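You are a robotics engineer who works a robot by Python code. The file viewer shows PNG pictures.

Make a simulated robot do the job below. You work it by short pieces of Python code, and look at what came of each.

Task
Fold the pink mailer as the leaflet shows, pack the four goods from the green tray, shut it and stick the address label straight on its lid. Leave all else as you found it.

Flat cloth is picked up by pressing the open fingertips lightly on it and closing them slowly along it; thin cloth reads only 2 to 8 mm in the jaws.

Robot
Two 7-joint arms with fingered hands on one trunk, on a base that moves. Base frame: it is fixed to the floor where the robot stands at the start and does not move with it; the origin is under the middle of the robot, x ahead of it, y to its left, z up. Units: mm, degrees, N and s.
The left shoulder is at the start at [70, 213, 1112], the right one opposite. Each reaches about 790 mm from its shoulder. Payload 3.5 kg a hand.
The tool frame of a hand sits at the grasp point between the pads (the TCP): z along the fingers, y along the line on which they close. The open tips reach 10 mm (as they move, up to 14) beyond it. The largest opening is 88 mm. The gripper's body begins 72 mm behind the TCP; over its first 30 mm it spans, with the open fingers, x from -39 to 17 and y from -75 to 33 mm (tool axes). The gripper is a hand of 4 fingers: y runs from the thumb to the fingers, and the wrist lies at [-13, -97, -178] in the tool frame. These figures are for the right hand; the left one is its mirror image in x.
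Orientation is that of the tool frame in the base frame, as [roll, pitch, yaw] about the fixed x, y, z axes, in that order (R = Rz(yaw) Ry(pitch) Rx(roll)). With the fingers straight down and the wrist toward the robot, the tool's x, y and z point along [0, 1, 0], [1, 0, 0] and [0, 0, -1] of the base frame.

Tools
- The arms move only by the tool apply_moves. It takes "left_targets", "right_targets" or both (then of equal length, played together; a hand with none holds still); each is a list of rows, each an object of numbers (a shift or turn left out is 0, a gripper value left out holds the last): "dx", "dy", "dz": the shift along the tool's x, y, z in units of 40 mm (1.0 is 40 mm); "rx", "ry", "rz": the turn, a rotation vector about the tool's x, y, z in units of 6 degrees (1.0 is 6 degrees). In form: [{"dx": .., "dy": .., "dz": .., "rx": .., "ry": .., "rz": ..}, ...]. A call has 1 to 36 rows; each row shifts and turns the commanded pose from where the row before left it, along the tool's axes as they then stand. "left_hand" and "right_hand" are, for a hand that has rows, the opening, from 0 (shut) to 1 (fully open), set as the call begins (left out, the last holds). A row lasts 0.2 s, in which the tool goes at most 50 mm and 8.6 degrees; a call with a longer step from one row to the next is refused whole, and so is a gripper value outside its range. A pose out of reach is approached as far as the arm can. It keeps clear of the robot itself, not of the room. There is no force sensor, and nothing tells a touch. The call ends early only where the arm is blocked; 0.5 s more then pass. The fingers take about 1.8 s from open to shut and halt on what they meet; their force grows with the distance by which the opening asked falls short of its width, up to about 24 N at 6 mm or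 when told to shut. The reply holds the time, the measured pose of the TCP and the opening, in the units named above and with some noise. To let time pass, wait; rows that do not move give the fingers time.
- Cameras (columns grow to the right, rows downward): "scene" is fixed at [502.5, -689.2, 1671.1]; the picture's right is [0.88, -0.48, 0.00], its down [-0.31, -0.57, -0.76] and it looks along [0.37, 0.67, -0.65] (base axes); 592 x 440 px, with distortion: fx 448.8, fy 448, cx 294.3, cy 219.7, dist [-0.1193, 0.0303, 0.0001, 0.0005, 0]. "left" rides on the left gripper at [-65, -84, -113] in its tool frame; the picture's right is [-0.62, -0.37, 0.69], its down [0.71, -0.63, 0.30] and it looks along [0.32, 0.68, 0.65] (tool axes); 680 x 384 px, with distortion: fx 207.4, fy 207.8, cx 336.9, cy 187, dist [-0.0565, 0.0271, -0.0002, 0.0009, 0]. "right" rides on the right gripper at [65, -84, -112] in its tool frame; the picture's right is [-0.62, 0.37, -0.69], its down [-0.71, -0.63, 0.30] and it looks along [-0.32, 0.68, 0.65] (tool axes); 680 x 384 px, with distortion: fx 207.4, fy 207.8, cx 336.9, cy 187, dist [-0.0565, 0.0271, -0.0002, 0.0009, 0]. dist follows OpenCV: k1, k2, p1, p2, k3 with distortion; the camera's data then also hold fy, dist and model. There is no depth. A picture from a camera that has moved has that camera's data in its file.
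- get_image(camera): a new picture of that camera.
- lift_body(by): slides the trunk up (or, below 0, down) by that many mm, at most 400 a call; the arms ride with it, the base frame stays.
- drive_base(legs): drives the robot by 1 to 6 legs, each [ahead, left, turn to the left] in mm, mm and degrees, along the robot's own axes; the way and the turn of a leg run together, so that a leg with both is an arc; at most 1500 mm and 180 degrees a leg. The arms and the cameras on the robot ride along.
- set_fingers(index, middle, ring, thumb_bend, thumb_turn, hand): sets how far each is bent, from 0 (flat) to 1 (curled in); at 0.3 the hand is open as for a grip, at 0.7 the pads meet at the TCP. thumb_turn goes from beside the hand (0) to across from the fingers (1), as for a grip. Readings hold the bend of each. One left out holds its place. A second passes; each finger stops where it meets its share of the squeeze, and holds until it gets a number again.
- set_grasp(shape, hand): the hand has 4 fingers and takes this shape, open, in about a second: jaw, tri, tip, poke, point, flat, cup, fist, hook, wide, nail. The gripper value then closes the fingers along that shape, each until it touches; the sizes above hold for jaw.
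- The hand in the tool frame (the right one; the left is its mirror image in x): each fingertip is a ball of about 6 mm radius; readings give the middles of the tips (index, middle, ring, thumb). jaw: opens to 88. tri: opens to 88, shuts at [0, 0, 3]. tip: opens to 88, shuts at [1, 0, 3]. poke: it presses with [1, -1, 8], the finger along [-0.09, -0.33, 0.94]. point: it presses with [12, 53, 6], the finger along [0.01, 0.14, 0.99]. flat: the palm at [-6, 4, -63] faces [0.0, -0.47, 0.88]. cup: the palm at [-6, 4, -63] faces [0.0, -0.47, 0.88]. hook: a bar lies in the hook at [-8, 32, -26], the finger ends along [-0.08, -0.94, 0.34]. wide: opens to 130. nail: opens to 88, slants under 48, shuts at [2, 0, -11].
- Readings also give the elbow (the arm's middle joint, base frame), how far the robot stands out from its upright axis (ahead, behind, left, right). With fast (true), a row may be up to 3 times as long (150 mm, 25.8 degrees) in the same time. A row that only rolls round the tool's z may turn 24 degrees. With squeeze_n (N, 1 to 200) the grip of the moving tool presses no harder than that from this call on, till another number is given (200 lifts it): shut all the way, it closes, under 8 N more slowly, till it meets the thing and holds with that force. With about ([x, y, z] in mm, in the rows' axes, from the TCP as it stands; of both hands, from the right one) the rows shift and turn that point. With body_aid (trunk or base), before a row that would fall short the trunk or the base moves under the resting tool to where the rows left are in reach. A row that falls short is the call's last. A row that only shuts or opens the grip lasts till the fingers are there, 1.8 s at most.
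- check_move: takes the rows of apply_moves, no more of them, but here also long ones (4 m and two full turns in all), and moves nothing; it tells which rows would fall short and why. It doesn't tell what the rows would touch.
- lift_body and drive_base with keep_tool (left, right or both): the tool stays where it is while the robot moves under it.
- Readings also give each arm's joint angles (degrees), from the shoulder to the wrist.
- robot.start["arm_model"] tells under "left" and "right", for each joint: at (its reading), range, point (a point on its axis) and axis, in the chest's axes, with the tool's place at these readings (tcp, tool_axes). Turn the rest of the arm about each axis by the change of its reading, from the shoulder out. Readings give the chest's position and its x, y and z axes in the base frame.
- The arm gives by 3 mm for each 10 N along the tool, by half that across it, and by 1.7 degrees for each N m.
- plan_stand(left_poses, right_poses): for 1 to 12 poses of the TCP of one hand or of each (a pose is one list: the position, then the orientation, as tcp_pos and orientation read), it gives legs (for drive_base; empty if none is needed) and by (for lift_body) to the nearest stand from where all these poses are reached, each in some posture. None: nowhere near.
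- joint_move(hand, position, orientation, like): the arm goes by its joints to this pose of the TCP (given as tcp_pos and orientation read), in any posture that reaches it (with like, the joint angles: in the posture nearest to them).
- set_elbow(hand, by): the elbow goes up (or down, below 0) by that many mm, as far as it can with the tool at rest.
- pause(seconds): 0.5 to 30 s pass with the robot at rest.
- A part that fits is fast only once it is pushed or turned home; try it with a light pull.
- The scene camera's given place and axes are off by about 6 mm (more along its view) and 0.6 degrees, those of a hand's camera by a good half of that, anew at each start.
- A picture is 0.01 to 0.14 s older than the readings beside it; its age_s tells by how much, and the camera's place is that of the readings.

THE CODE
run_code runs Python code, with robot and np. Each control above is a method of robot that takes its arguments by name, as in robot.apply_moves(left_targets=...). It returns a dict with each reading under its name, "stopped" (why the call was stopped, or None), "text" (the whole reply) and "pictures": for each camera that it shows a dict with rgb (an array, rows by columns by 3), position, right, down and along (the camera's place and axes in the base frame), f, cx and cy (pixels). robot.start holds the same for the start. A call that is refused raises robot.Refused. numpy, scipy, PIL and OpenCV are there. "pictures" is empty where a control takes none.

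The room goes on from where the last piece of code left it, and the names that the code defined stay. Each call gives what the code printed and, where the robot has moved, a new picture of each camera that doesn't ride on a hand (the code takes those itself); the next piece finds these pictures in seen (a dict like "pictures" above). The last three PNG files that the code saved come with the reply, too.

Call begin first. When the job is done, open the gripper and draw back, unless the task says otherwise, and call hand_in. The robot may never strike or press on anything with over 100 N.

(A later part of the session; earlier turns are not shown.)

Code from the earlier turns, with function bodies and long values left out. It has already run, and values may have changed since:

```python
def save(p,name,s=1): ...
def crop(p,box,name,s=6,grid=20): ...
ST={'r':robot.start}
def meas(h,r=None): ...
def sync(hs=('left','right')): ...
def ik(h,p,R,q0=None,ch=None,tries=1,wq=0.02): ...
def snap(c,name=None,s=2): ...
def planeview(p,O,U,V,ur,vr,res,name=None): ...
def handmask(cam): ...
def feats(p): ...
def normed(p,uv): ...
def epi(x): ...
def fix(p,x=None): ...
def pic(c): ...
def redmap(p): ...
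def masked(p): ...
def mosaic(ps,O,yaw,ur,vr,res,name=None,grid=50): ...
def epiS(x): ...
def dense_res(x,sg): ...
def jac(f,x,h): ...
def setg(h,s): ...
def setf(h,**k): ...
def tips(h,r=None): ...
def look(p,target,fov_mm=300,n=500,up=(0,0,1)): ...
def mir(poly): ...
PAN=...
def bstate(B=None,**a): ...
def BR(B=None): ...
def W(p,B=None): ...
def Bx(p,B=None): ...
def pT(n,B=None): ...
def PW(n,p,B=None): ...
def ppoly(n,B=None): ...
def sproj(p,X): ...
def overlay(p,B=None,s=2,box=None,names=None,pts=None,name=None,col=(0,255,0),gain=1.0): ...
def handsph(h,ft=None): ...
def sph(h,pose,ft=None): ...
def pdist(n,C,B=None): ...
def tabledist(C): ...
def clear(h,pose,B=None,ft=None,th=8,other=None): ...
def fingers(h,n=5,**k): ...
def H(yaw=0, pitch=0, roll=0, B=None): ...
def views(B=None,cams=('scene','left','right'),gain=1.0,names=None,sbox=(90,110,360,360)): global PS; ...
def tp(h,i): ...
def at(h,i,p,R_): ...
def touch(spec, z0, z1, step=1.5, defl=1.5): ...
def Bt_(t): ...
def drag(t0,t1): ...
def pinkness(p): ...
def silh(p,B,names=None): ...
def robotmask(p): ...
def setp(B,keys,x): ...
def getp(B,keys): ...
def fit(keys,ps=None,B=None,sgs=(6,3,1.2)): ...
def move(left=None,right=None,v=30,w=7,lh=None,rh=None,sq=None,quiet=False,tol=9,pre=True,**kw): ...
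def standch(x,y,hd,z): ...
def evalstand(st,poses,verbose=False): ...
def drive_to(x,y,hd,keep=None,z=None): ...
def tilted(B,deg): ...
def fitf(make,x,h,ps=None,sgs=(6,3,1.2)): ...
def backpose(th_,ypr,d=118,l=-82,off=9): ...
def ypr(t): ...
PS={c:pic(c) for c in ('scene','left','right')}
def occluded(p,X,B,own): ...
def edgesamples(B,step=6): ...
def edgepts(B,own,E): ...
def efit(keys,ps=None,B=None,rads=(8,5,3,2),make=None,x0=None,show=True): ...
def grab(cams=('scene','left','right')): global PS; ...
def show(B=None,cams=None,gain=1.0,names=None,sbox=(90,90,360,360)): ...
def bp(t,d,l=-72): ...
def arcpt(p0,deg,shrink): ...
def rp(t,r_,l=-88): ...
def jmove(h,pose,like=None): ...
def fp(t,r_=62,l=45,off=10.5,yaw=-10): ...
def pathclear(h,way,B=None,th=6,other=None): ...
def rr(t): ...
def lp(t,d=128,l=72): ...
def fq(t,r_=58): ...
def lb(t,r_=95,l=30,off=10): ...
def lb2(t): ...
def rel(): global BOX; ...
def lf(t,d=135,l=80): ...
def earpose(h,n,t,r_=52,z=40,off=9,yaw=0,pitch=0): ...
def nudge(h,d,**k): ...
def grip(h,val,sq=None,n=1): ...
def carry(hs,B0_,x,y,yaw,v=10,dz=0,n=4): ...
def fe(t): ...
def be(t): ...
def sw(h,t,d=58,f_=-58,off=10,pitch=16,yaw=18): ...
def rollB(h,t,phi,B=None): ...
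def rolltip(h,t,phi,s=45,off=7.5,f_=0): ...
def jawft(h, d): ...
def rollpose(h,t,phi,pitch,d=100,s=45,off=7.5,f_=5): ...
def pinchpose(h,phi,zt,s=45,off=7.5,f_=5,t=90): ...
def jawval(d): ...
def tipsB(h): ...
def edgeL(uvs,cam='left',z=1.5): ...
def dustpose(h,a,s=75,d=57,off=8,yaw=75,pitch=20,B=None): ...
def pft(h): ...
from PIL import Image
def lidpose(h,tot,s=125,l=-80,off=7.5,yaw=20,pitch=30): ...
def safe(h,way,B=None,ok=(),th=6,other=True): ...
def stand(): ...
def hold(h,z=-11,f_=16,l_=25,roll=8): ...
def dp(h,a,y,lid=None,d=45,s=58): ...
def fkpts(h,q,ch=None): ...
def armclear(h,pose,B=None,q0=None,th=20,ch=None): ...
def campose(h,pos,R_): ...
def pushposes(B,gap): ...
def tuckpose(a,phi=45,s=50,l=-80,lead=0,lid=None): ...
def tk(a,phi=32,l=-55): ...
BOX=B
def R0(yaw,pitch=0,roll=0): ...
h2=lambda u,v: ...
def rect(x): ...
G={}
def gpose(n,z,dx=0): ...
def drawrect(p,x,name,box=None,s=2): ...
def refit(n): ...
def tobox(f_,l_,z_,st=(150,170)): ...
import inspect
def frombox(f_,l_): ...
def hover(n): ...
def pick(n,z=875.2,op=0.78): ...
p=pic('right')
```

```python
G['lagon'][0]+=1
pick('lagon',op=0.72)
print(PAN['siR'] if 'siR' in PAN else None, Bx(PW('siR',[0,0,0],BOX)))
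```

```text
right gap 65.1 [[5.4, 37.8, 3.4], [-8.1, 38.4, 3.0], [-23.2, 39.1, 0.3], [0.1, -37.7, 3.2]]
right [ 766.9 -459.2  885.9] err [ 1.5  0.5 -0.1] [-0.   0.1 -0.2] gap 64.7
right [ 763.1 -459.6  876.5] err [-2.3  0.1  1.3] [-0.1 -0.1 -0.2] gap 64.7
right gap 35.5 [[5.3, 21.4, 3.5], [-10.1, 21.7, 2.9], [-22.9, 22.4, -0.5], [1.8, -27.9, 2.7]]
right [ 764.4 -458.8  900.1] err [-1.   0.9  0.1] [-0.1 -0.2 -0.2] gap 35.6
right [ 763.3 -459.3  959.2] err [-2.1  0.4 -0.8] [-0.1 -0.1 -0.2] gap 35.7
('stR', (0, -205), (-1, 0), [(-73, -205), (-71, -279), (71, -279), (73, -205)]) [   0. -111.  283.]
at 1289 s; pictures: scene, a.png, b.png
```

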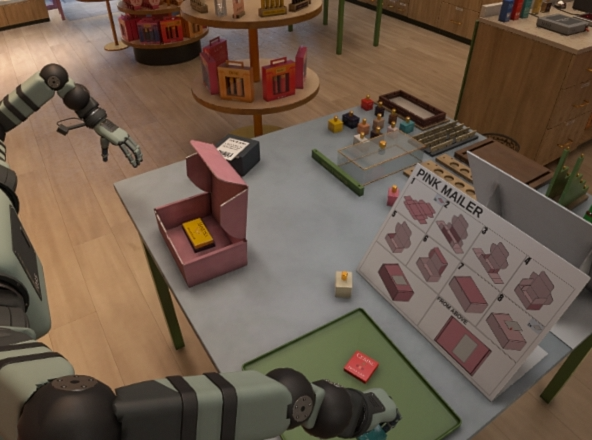

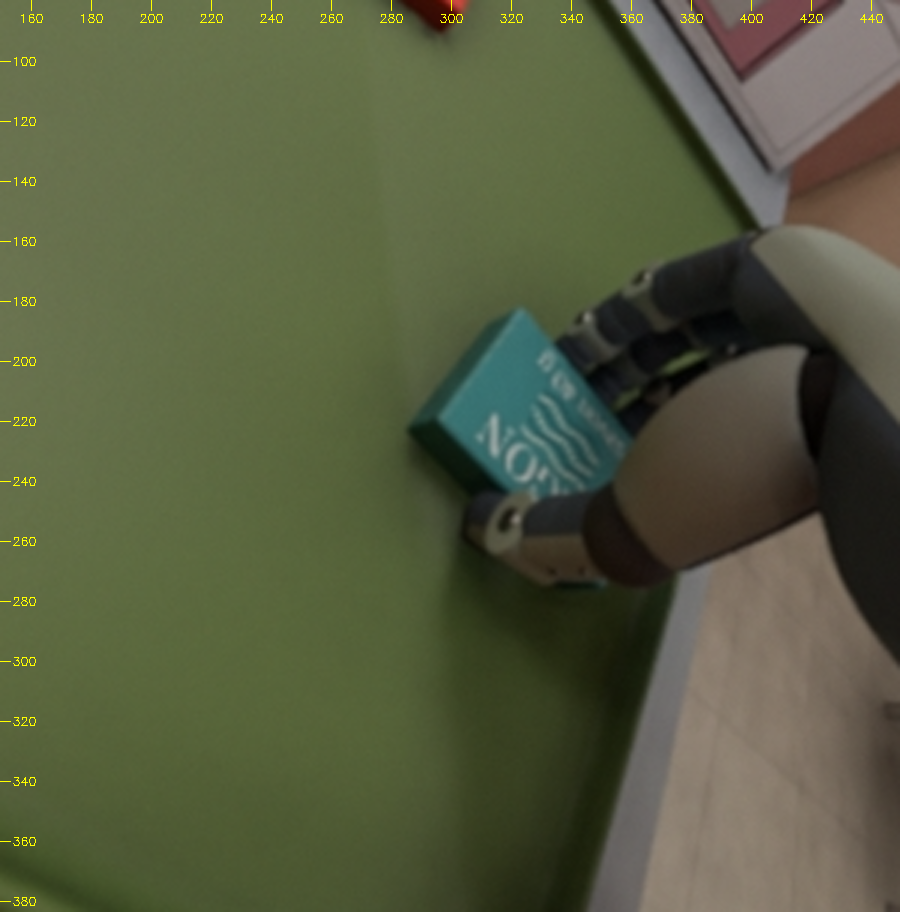

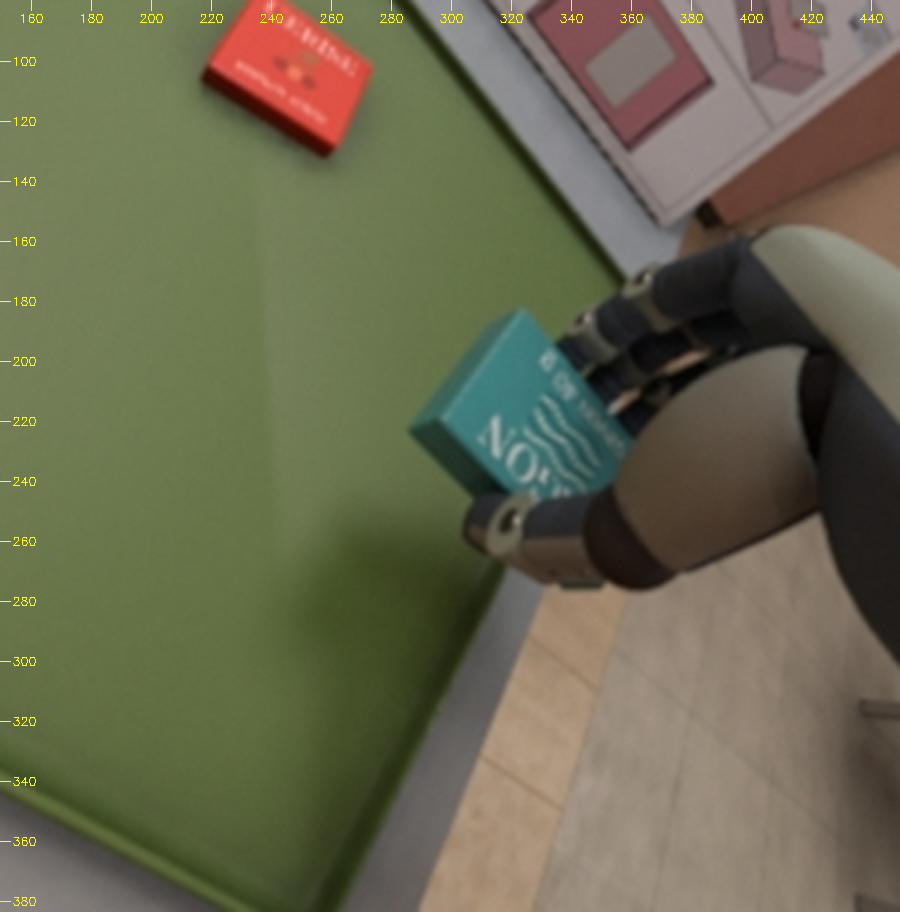

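```python
tobox(7,-54,45)
sync(['right']); move(right=(W([7,-54,22]),H(0)),v=8)
grab(); p=PS['right']; save(p,'a.png',2); crop(PS['scene'],(140,170,260,290),'b.png',8)
print(Bx(meas('right')[0]))
```

```text
right [ 733.7 -129.9  985.4] err [-1.3  0.1  0.4] [-0.1 -0.2 -0.3] gap 35.4
 [147.9, 165.8, -0.1] [153.3, 168.5, 1165.4] [('left', array([-0.2, -3.2, -1. ])), ('right', array([-1.2, -1.6,  0. ]))]
{} [{}, {}, {}]
right [712.9 116.8 972.8] err [ 1.4  0.1 -0.7] [-0.1  0.2  0.1] gap 34.3
right [713.6 116.  906.6] err [ 2.1 -0.7  0.1] [-0.1  0.2  0.1] gap 33.9
right [710.6 117.5 882.7] err [-0.9  0.8 -0.8] [-0.1  0.1  0.1] gap 33.9
[  6.1 -53.2  21.2]
at 1310 s; pictures: scene, a.png, b.png
```

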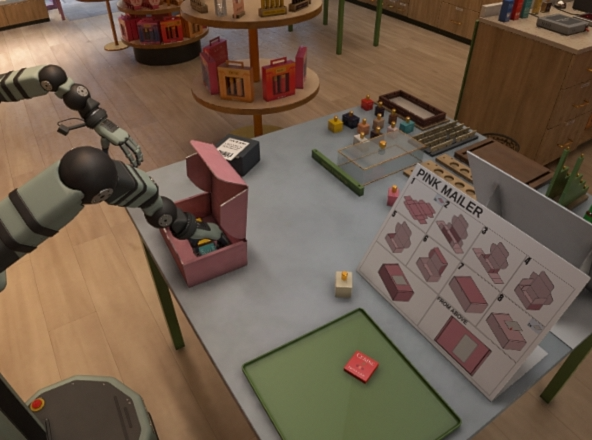

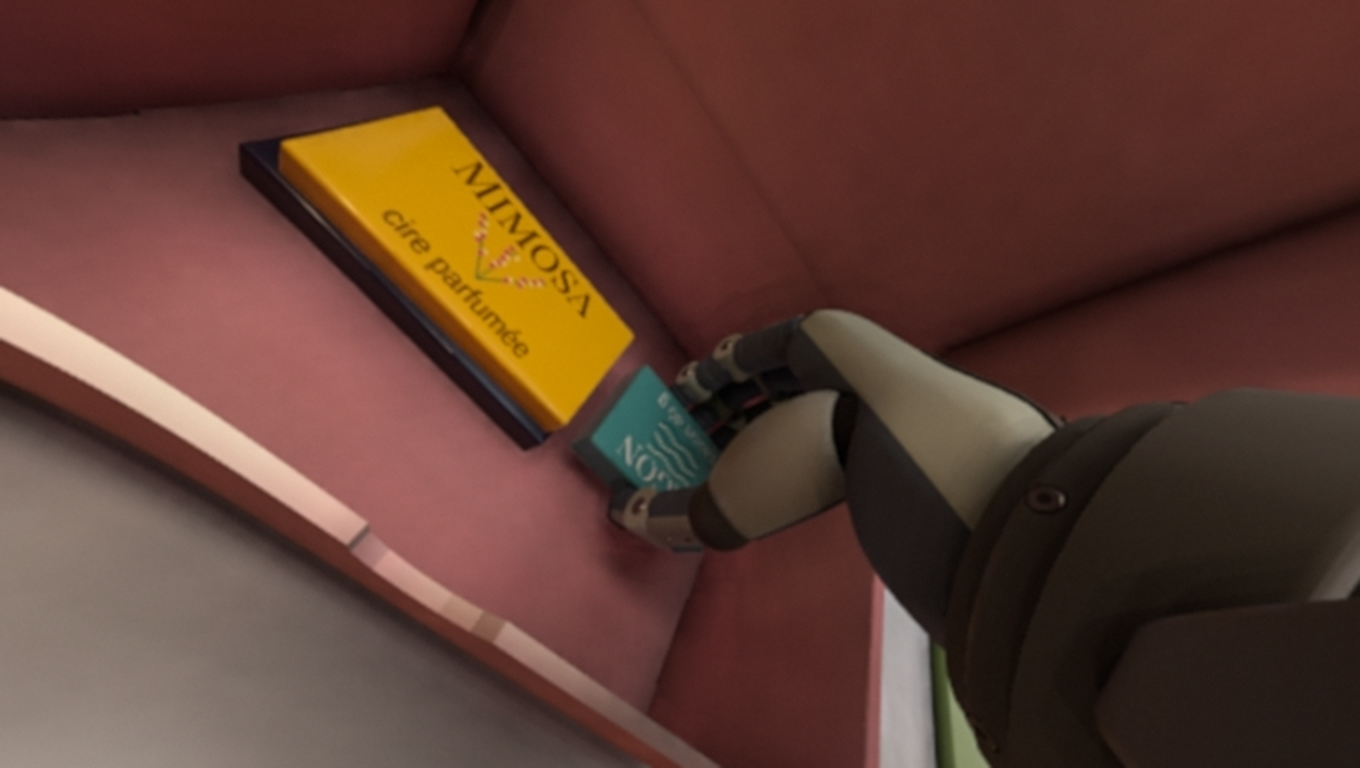

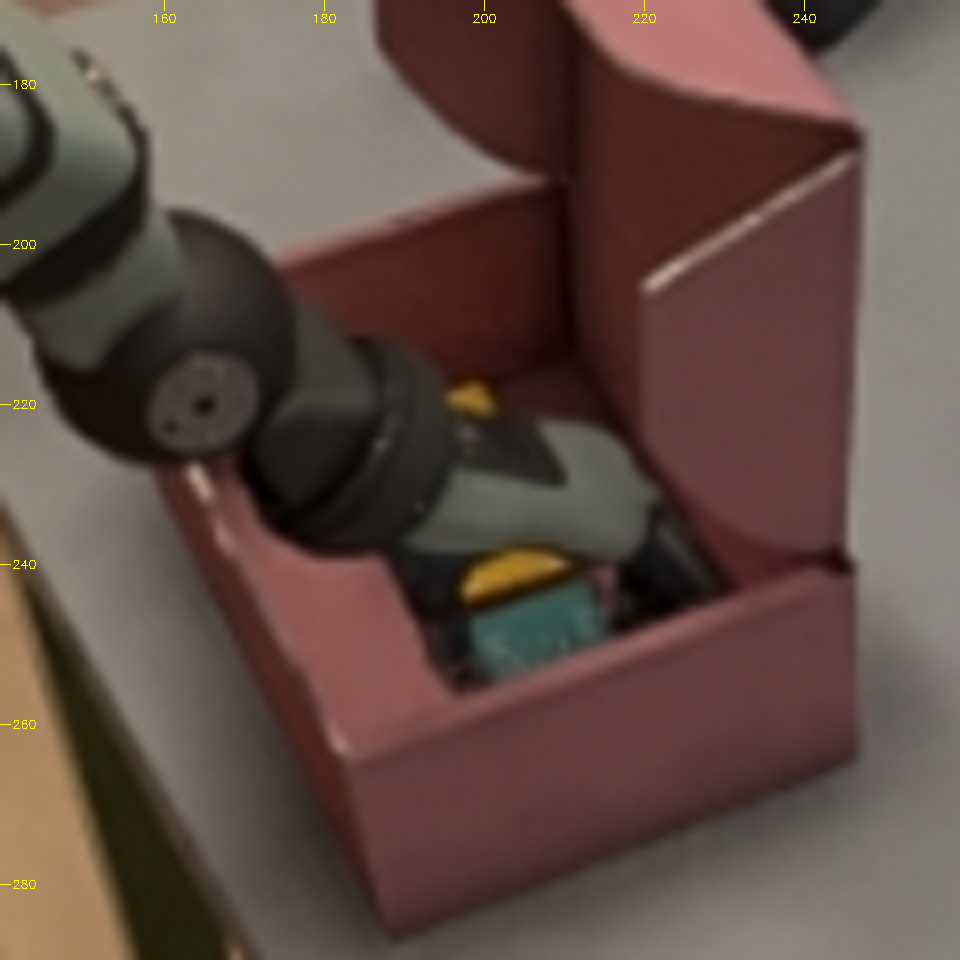

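```python
move(right=(W([7,-54,14.8]),H(0)),v=5); print(Bx(meas('right')[0]))
grip('right',0.62,sq=200,n=3)
move(right=(W([7,-54,60]),H(0)),v=10)
PL=pic('right')
frombox(7,-54); P1,P2=hover('cerise'); save(PL,'c.png',2)
```

```text
right [710.8 116.8 876.7] err [-0.7  0.1  0.4] [-0.1  0.1  0.1] gap 33.8
[  6.3 -53.9  15.2]
right gap 57.0 [[5.0, 33.3, 5.0], [-9.0, 33.6, 3.7], [-22.9, 33.9, 0.0], [-0.5, -35.6, 2.4]]
right [710.7 116.5 921.6] err [-0.8 -0.2  0.1] [-0.   0.1  0. ] gap 57.0
{}
right [709.9 116.2 973.2] err [-1.6 -0.5 -0.3] [-0.   0.1  0.1] gap 57.0
right [ 733.9 -129.6  982.3] err [-1.1  0.4 -2.7] [-0.1 -0.2 -0.3] gap 57.0
 [224.5, 18.0, 0.0] [229.3, 23.9, 1165.7] [('left', array([1. , 0.8, 0. ])), ('right', array([-3.8,  0.9,  0.2]))]
right gap 75.0 [[4.8, 43.1, 3.0], [-8.8, 43.4, 4.3], [-23.3, 43.0, 0.9], [0.0, -44.5, 3.6]]
right [ 858.8 -322.6  958.1] err [ 0.6  0.7 -1.9] [0.2 0.1 0.1] gap 75.0
right [ 858.5 -324.3  899.2] err [ 0.3 -1.  -0.8] [ 0.2  0.1 -0. ] gap 75.0
at 1336 s; pictures: scene, a.png, b.png, c.png
```

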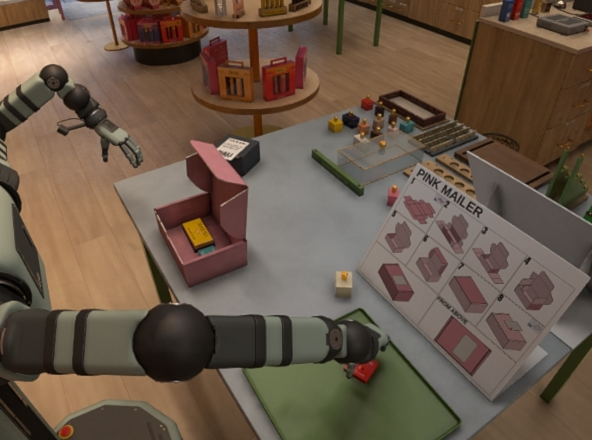

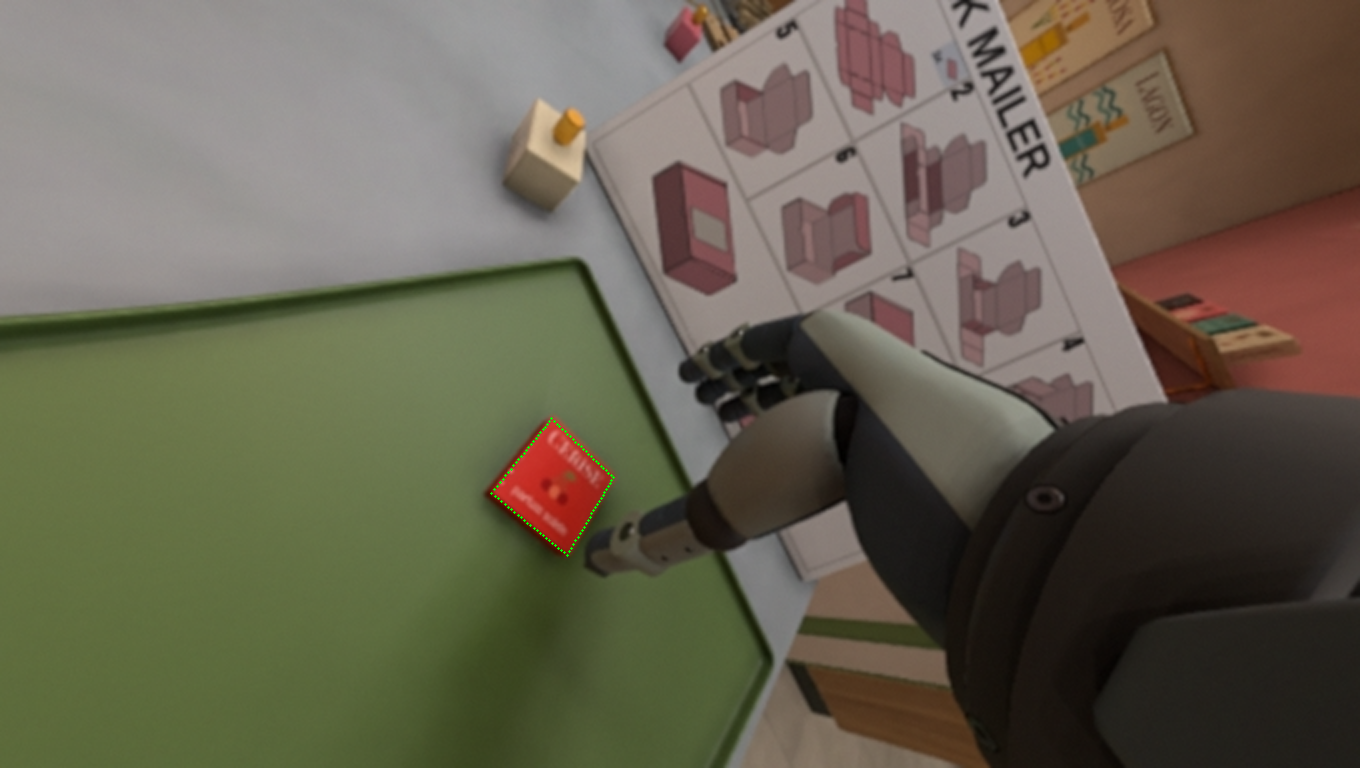

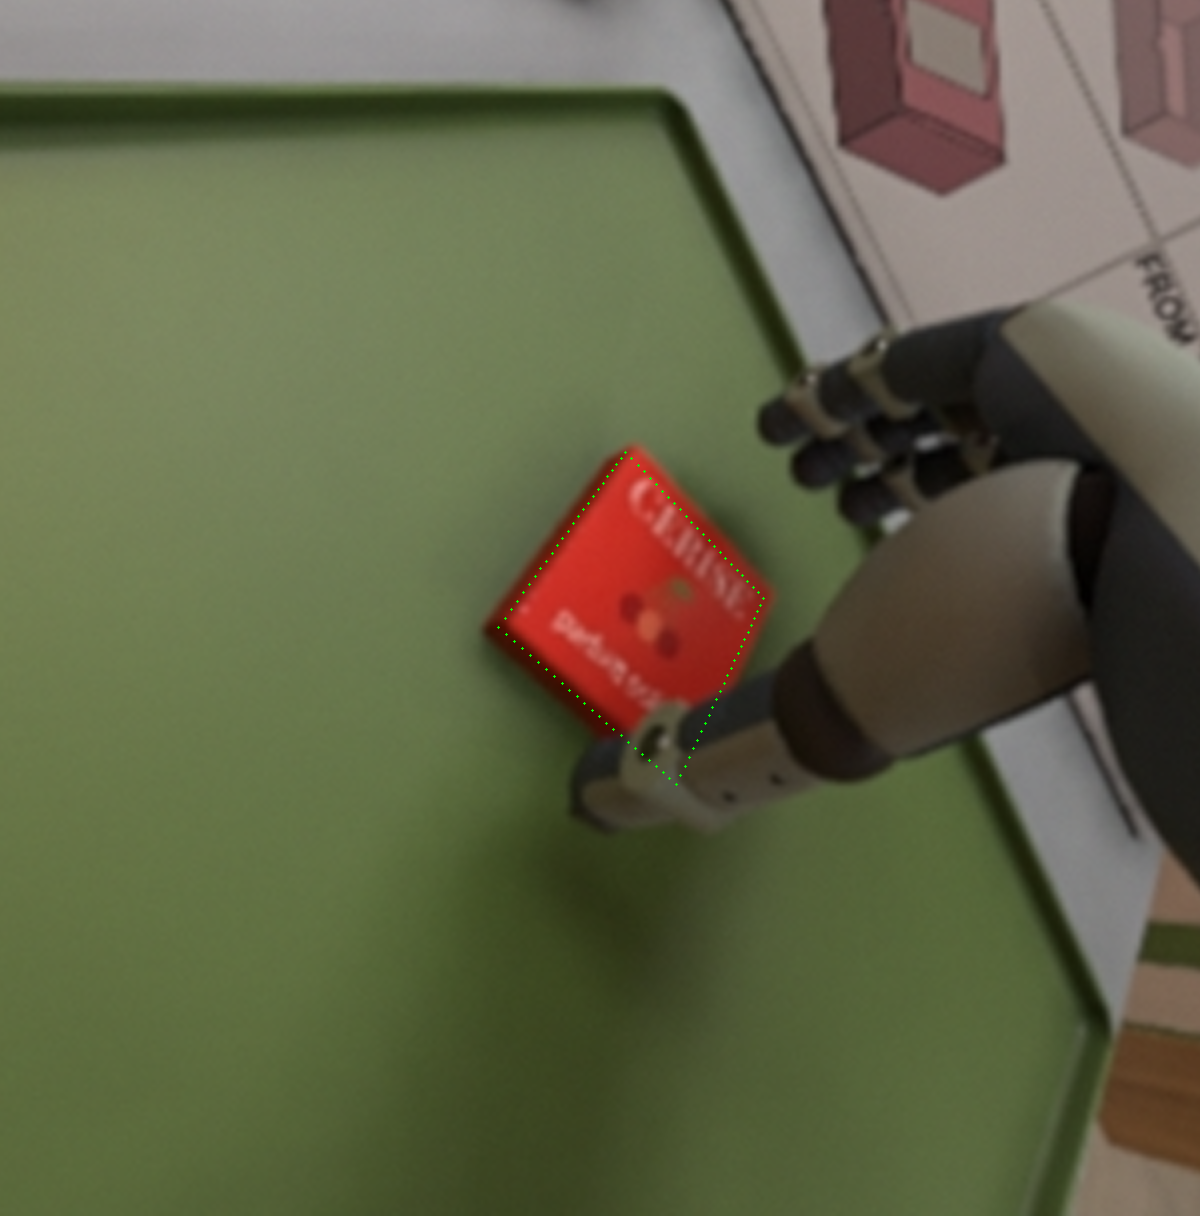

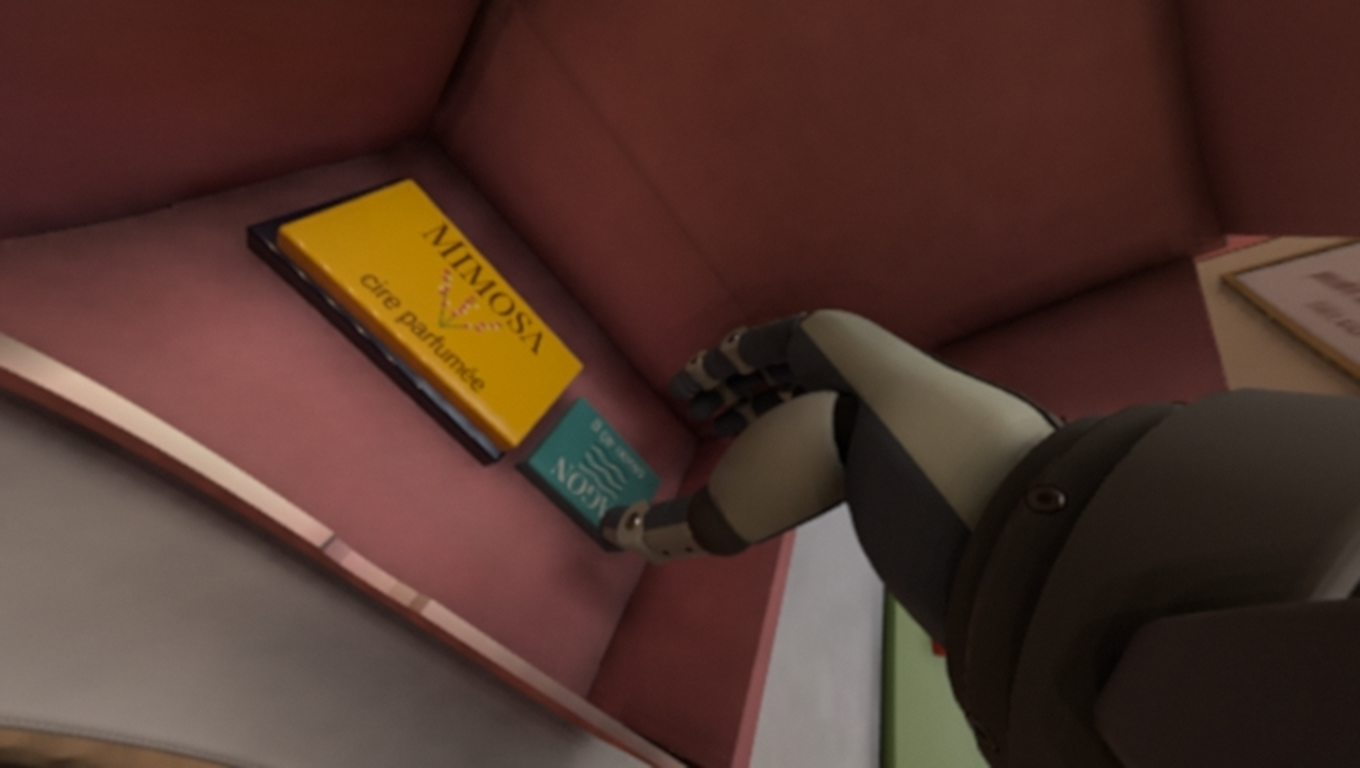

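```python
G['cerise'][:2]+=[1.8,0.8]
pick('cerise',op=0.8)
```

```text
right gap 72.1 [[5.0, 38.1, 4.5], [-10.2, 39.8, 3.9], [-22.5, 42.5, 0.7], [-0.4, -34.8, 4.4]]
right [ 860.  -320.6  887.6] err [-0.   1.9  1.6] [-0.1 -0.4 -0. ] gap 71.4
right [ 860.2 -324.2  874.4] err [ 0.2 -1.7 -0.8] [ 0.1  0.2 -0. ] gap 71.4
right gap 46.0 [[4.6, 27.4, 2.4], [-10.6, 29.0, 3.6], [-23.1, 27.8, -0.5], [0.6, -31.6, 1.9]]
right [ 859.8 -325.3  897.8] err [-0.2 -2.8 -2.2] [ 0.1  0.1 -0. ] gap 45.8
right [ 861.1 -325.4  959.4] err [ 1.1 -2.9 -0.6] [ 0.1  0.1 -0.1] gap 45.8
at 1349 s; pictures: scene, a.png, b.png
```

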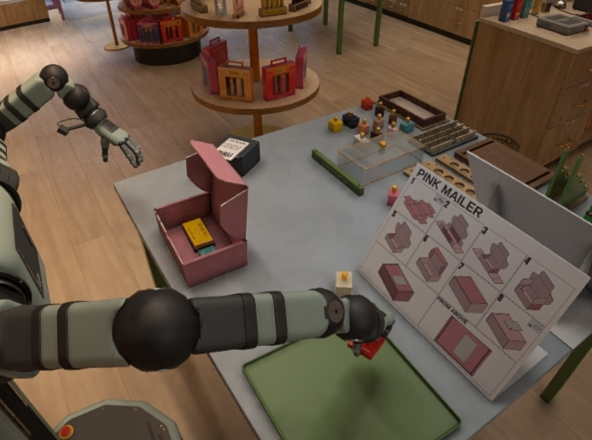

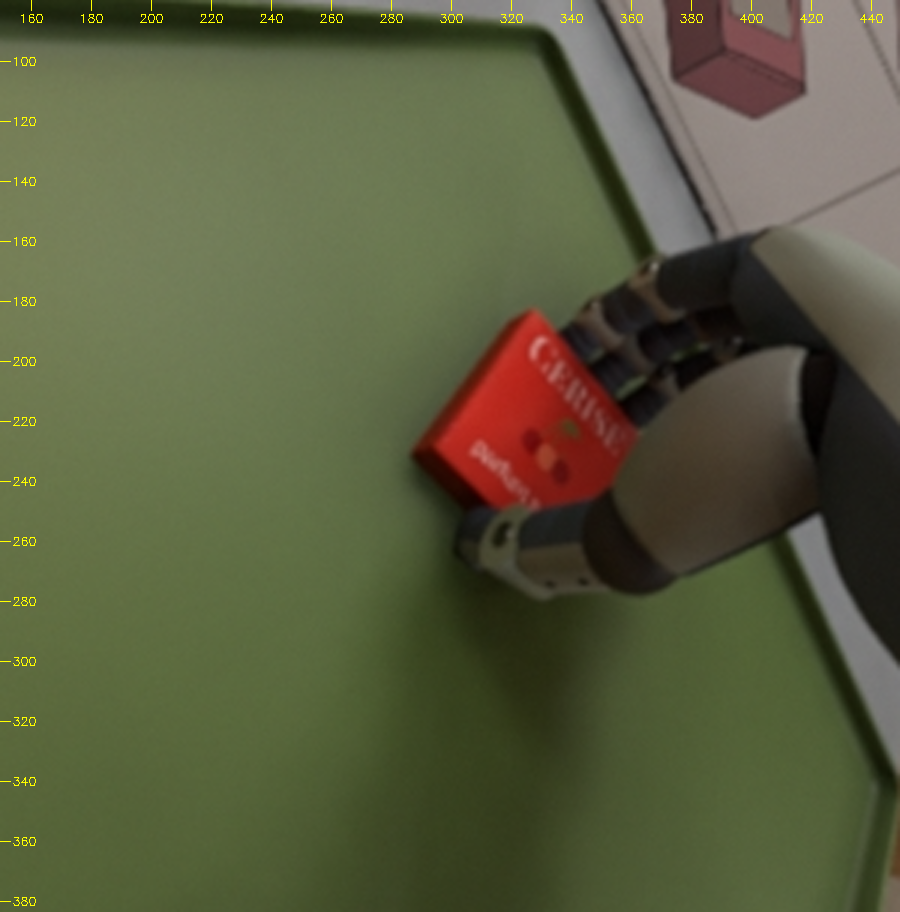

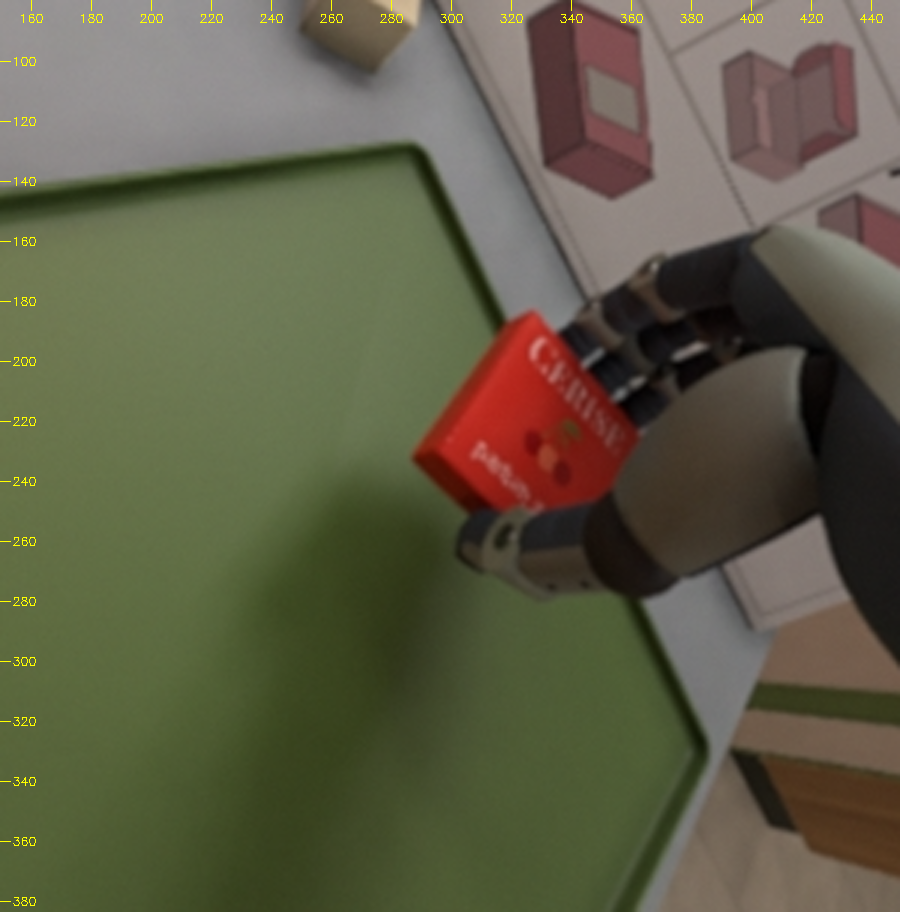

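```python
tobox(5.5,-54,45)
sync(['right']); move(right=(W([5.5,-54,30]),H(0)),v=6)
grab(); p=PS['right']; crop(p,(200,120,420,320),'a.png',5); crop(PS['scene'],(140,170,260,290),'b.png',8)
print(Bx(meas('right')[0]))
```

```text
right [ 734.3 -131.5  983.8] err [-0.7 -1.5 -1.2] [-0.   0.3  0. ] gap 45.8
 [149.3, 172.8, 0.3] [157.1, 173.3, 1166.0] [('left', array([ 0.4, -3.2,  0.9])), ('right', array([ 0. , -2.4, -0.4]))]
{} [{}, {}, {}]
right [711.7 116.5 973. ] err [ 1.7 -0.2 -0.5] [-0.  0.  0.] gap 45.2
right [709.6 116.3 905.8] err [-0.4 -0.4 -0.7] [ 0.1 -0.1  0. ] gap 45.4
right [711.  117.2 891.8] err [1.  0.5 0.3] [-0.  0.  0.] gap 45.4
[  6.5 -53.5  30.3]
at 1370 s; pictures: scene, a.png, b.png
```

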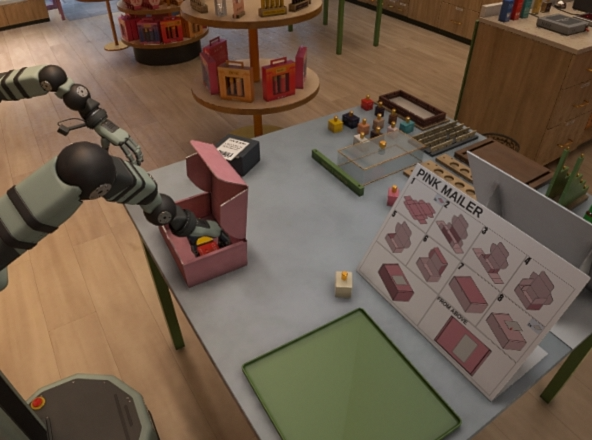

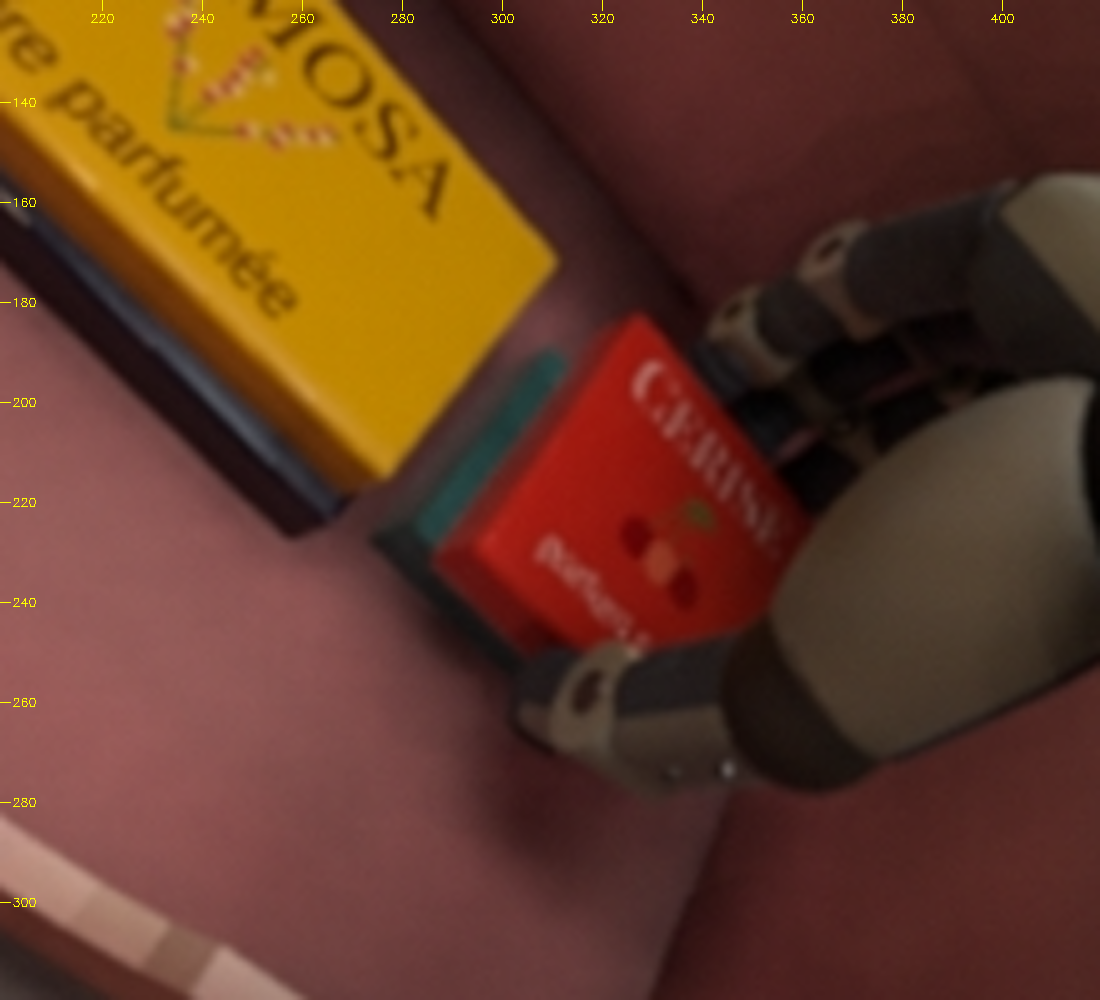

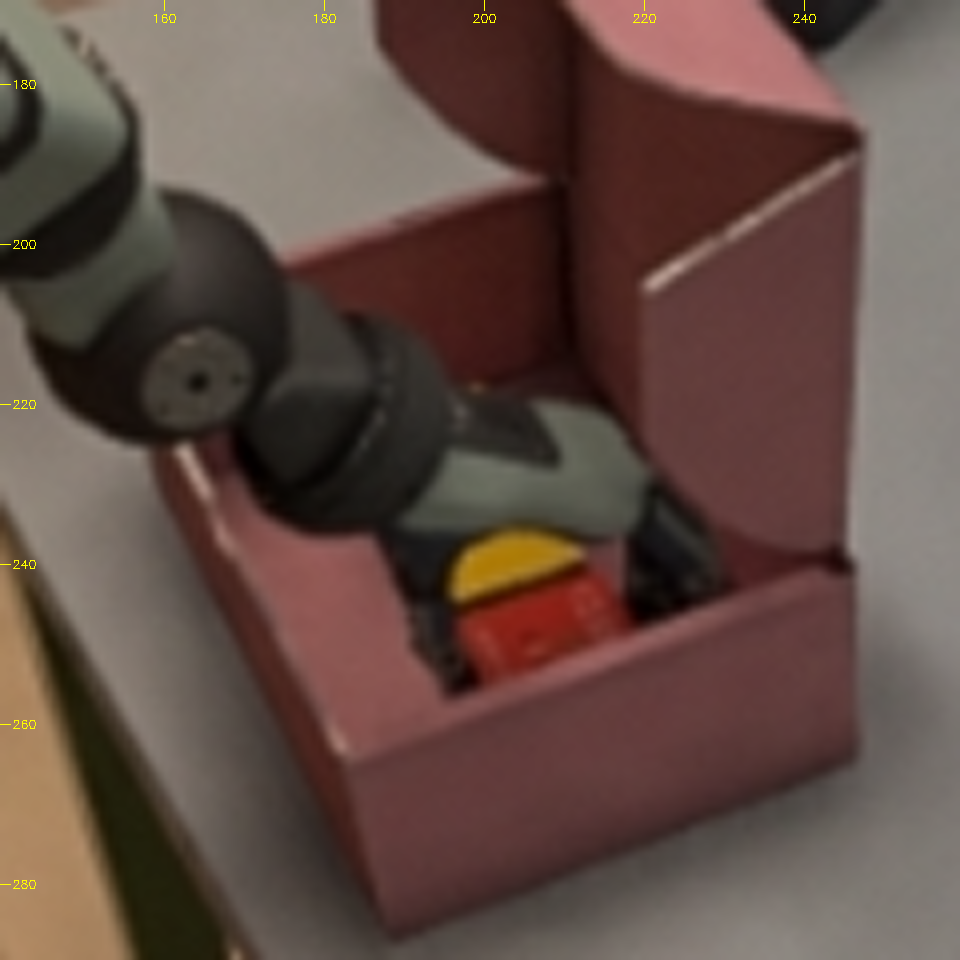

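```python
move(right=(W([4.5,-54,24.5]),H(0)),v=5); print(Bx(meas('right')[0]))
grip('right',0.70,sq=200,n=3)
move(right=(W([4.5,-54,70]),H(0)),v=10)
PL=pic('right')
way=[(W([5,-54,112]),H(0)),(W([-50,-54,120]),H(0)),(W([-70,-170,130]),H(0))]
print(safe('right',way,ok=('base','table'))); move(right=way,v=18)
grab(); BOX=efit(['x','y','yaw','lid','tuck','duL','duR'],B=BOX) if False else BOX
show(BOX); save(PL,'b.png',2)
```

```text
right [710.5 116.1 888. ] err [ 1.5 -0.5  2. ] [ 0.  -0.1  0. ] gap 46.0
[  6.  -54.6  26.5]
right gap 62.8 [[5.1, 36.9, 3.3], [-8.9, 36.0, 4.4], [-24.2, 36.6, 0.3], [0.4, -38.3, 3.6]]
right [709.2 116.6 932.2] err [ 0.2 -0.   0.7] [-0.  0.  0.] gap 62.7
{}
right [637.3   0.5 991.7] err [1.5 0.7 0.2] [0.1 0.  0. ] gap 62.7
at 1383 s; pictures: scene, a.png, c.png, b.png
```

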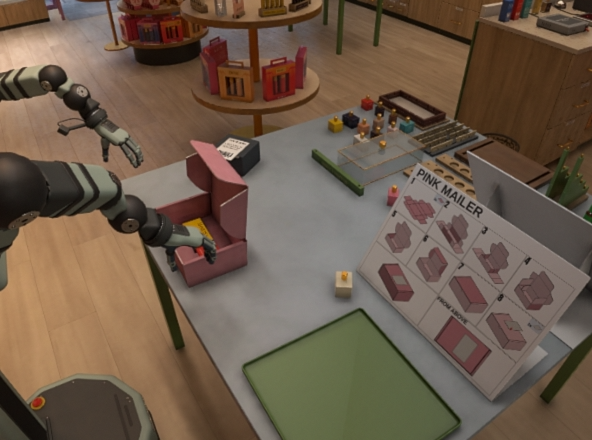

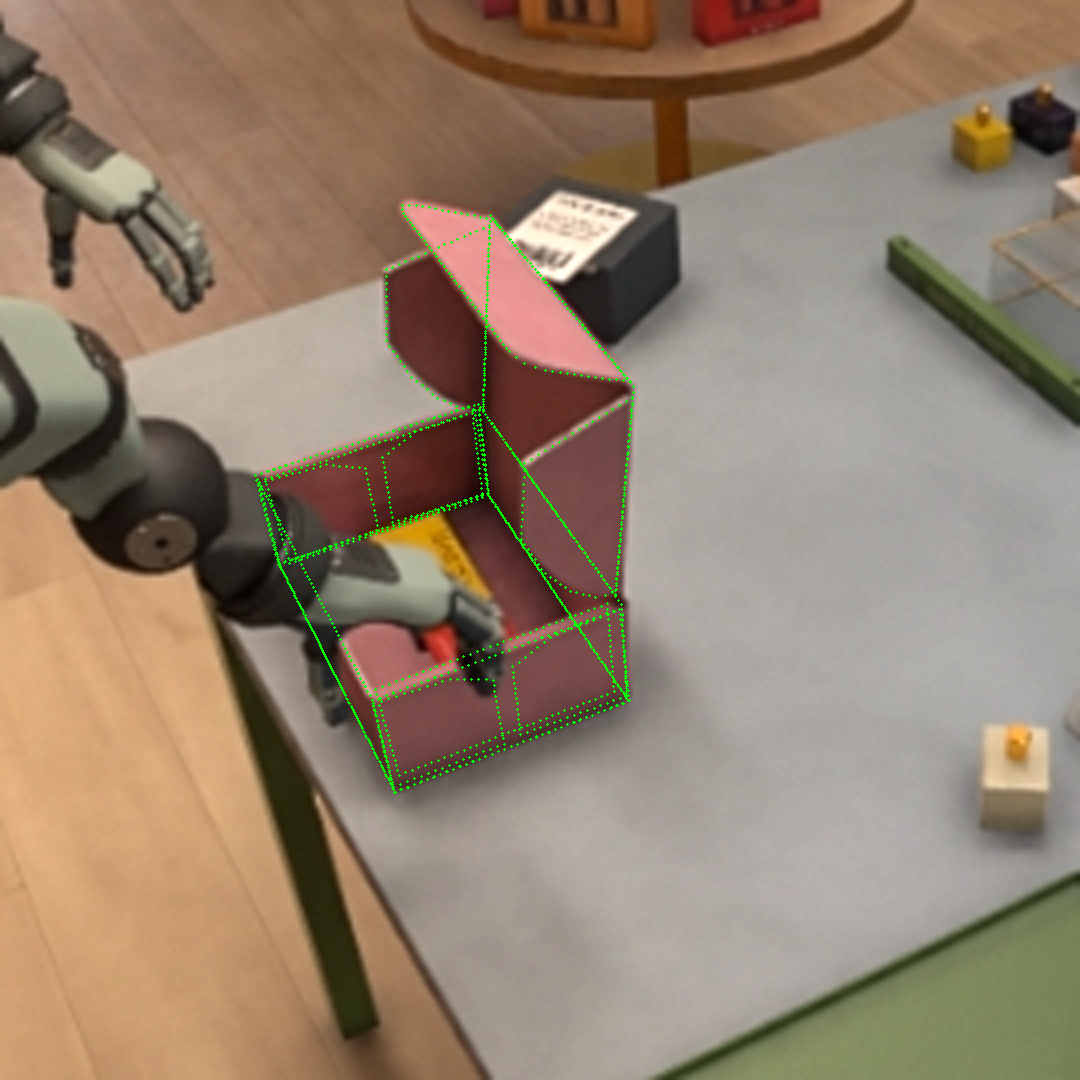

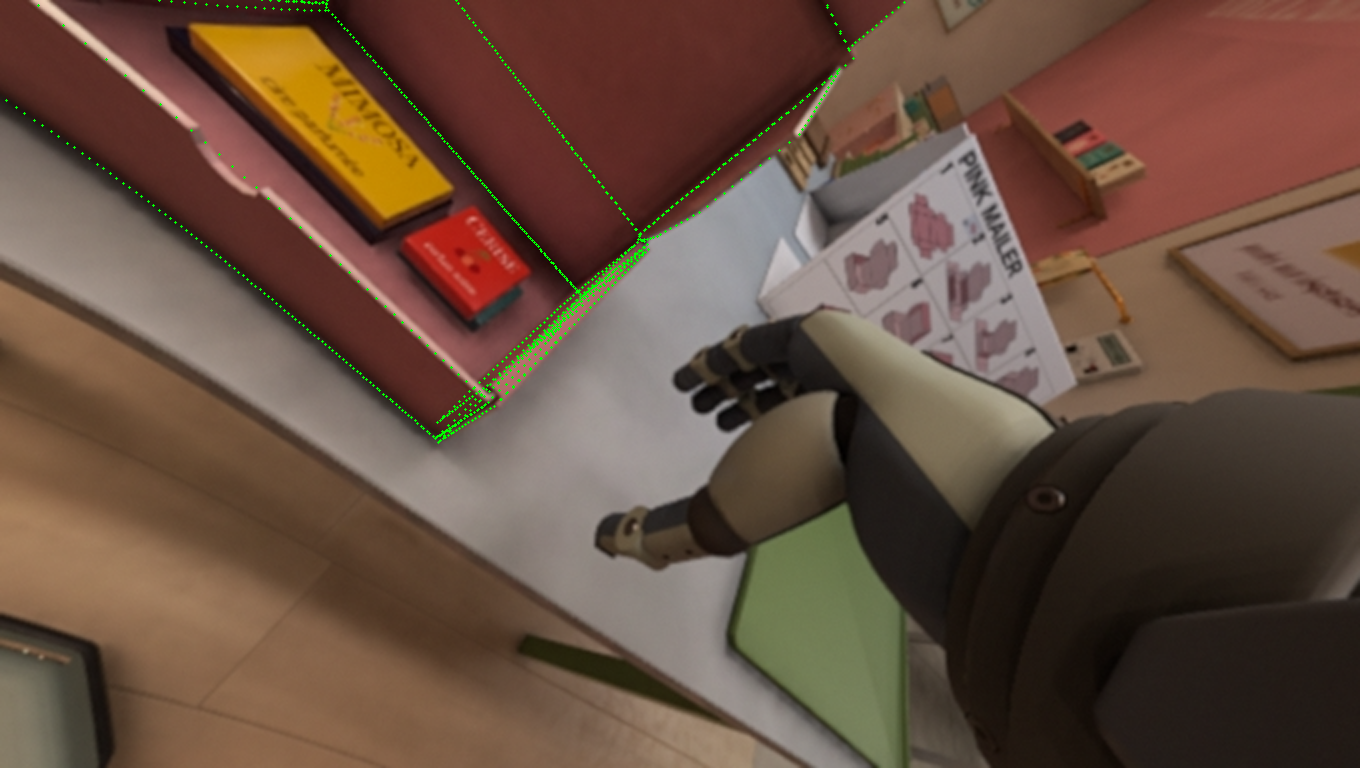

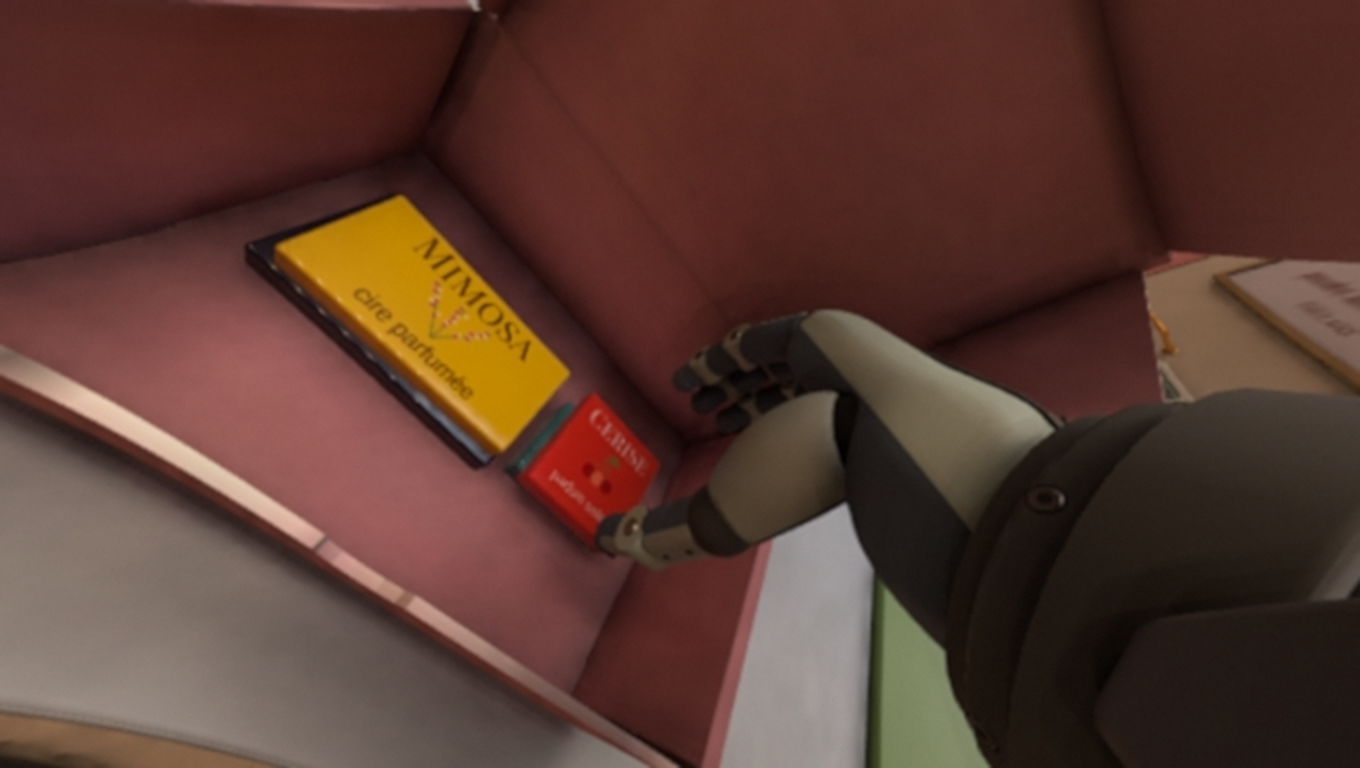

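```python
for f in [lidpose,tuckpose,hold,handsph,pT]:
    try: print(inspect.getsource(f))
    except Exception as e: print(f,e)
print(ST['r']['right_joint angles'],ST['r']['left_joint angles'],stand())
```

```text
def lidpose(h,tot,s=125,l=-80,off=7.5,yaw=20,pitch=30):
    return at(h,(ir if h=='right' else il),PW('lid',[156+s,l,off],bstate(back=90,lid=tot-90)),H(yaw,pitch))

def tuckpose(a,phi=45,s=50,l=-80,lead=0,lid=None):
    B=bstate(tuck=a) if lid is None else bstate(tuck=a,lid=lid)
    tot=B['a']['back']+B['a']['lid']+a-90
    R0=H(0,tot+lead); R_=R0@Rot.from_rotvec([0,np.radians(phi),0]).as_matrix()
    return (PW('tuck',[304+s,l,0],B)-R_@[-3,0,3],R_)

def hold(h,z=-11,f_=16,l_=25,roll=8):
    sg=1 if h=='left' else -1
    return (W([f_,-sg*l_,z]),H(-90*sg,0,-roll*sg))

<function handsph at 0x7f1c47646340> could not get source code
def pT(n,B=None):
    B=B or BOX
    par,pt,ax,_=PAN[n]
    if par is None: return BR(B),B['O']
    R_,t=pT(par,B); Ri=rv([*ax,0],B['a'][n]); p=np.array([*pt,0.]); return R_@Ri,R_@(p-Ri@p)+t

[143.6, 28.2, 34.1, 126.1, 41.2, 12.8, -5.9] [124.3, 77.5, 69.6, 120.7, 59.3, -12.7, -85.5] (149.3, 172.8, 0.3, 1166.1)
at 1383 s; pictures: none, as the robot has not moved
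```

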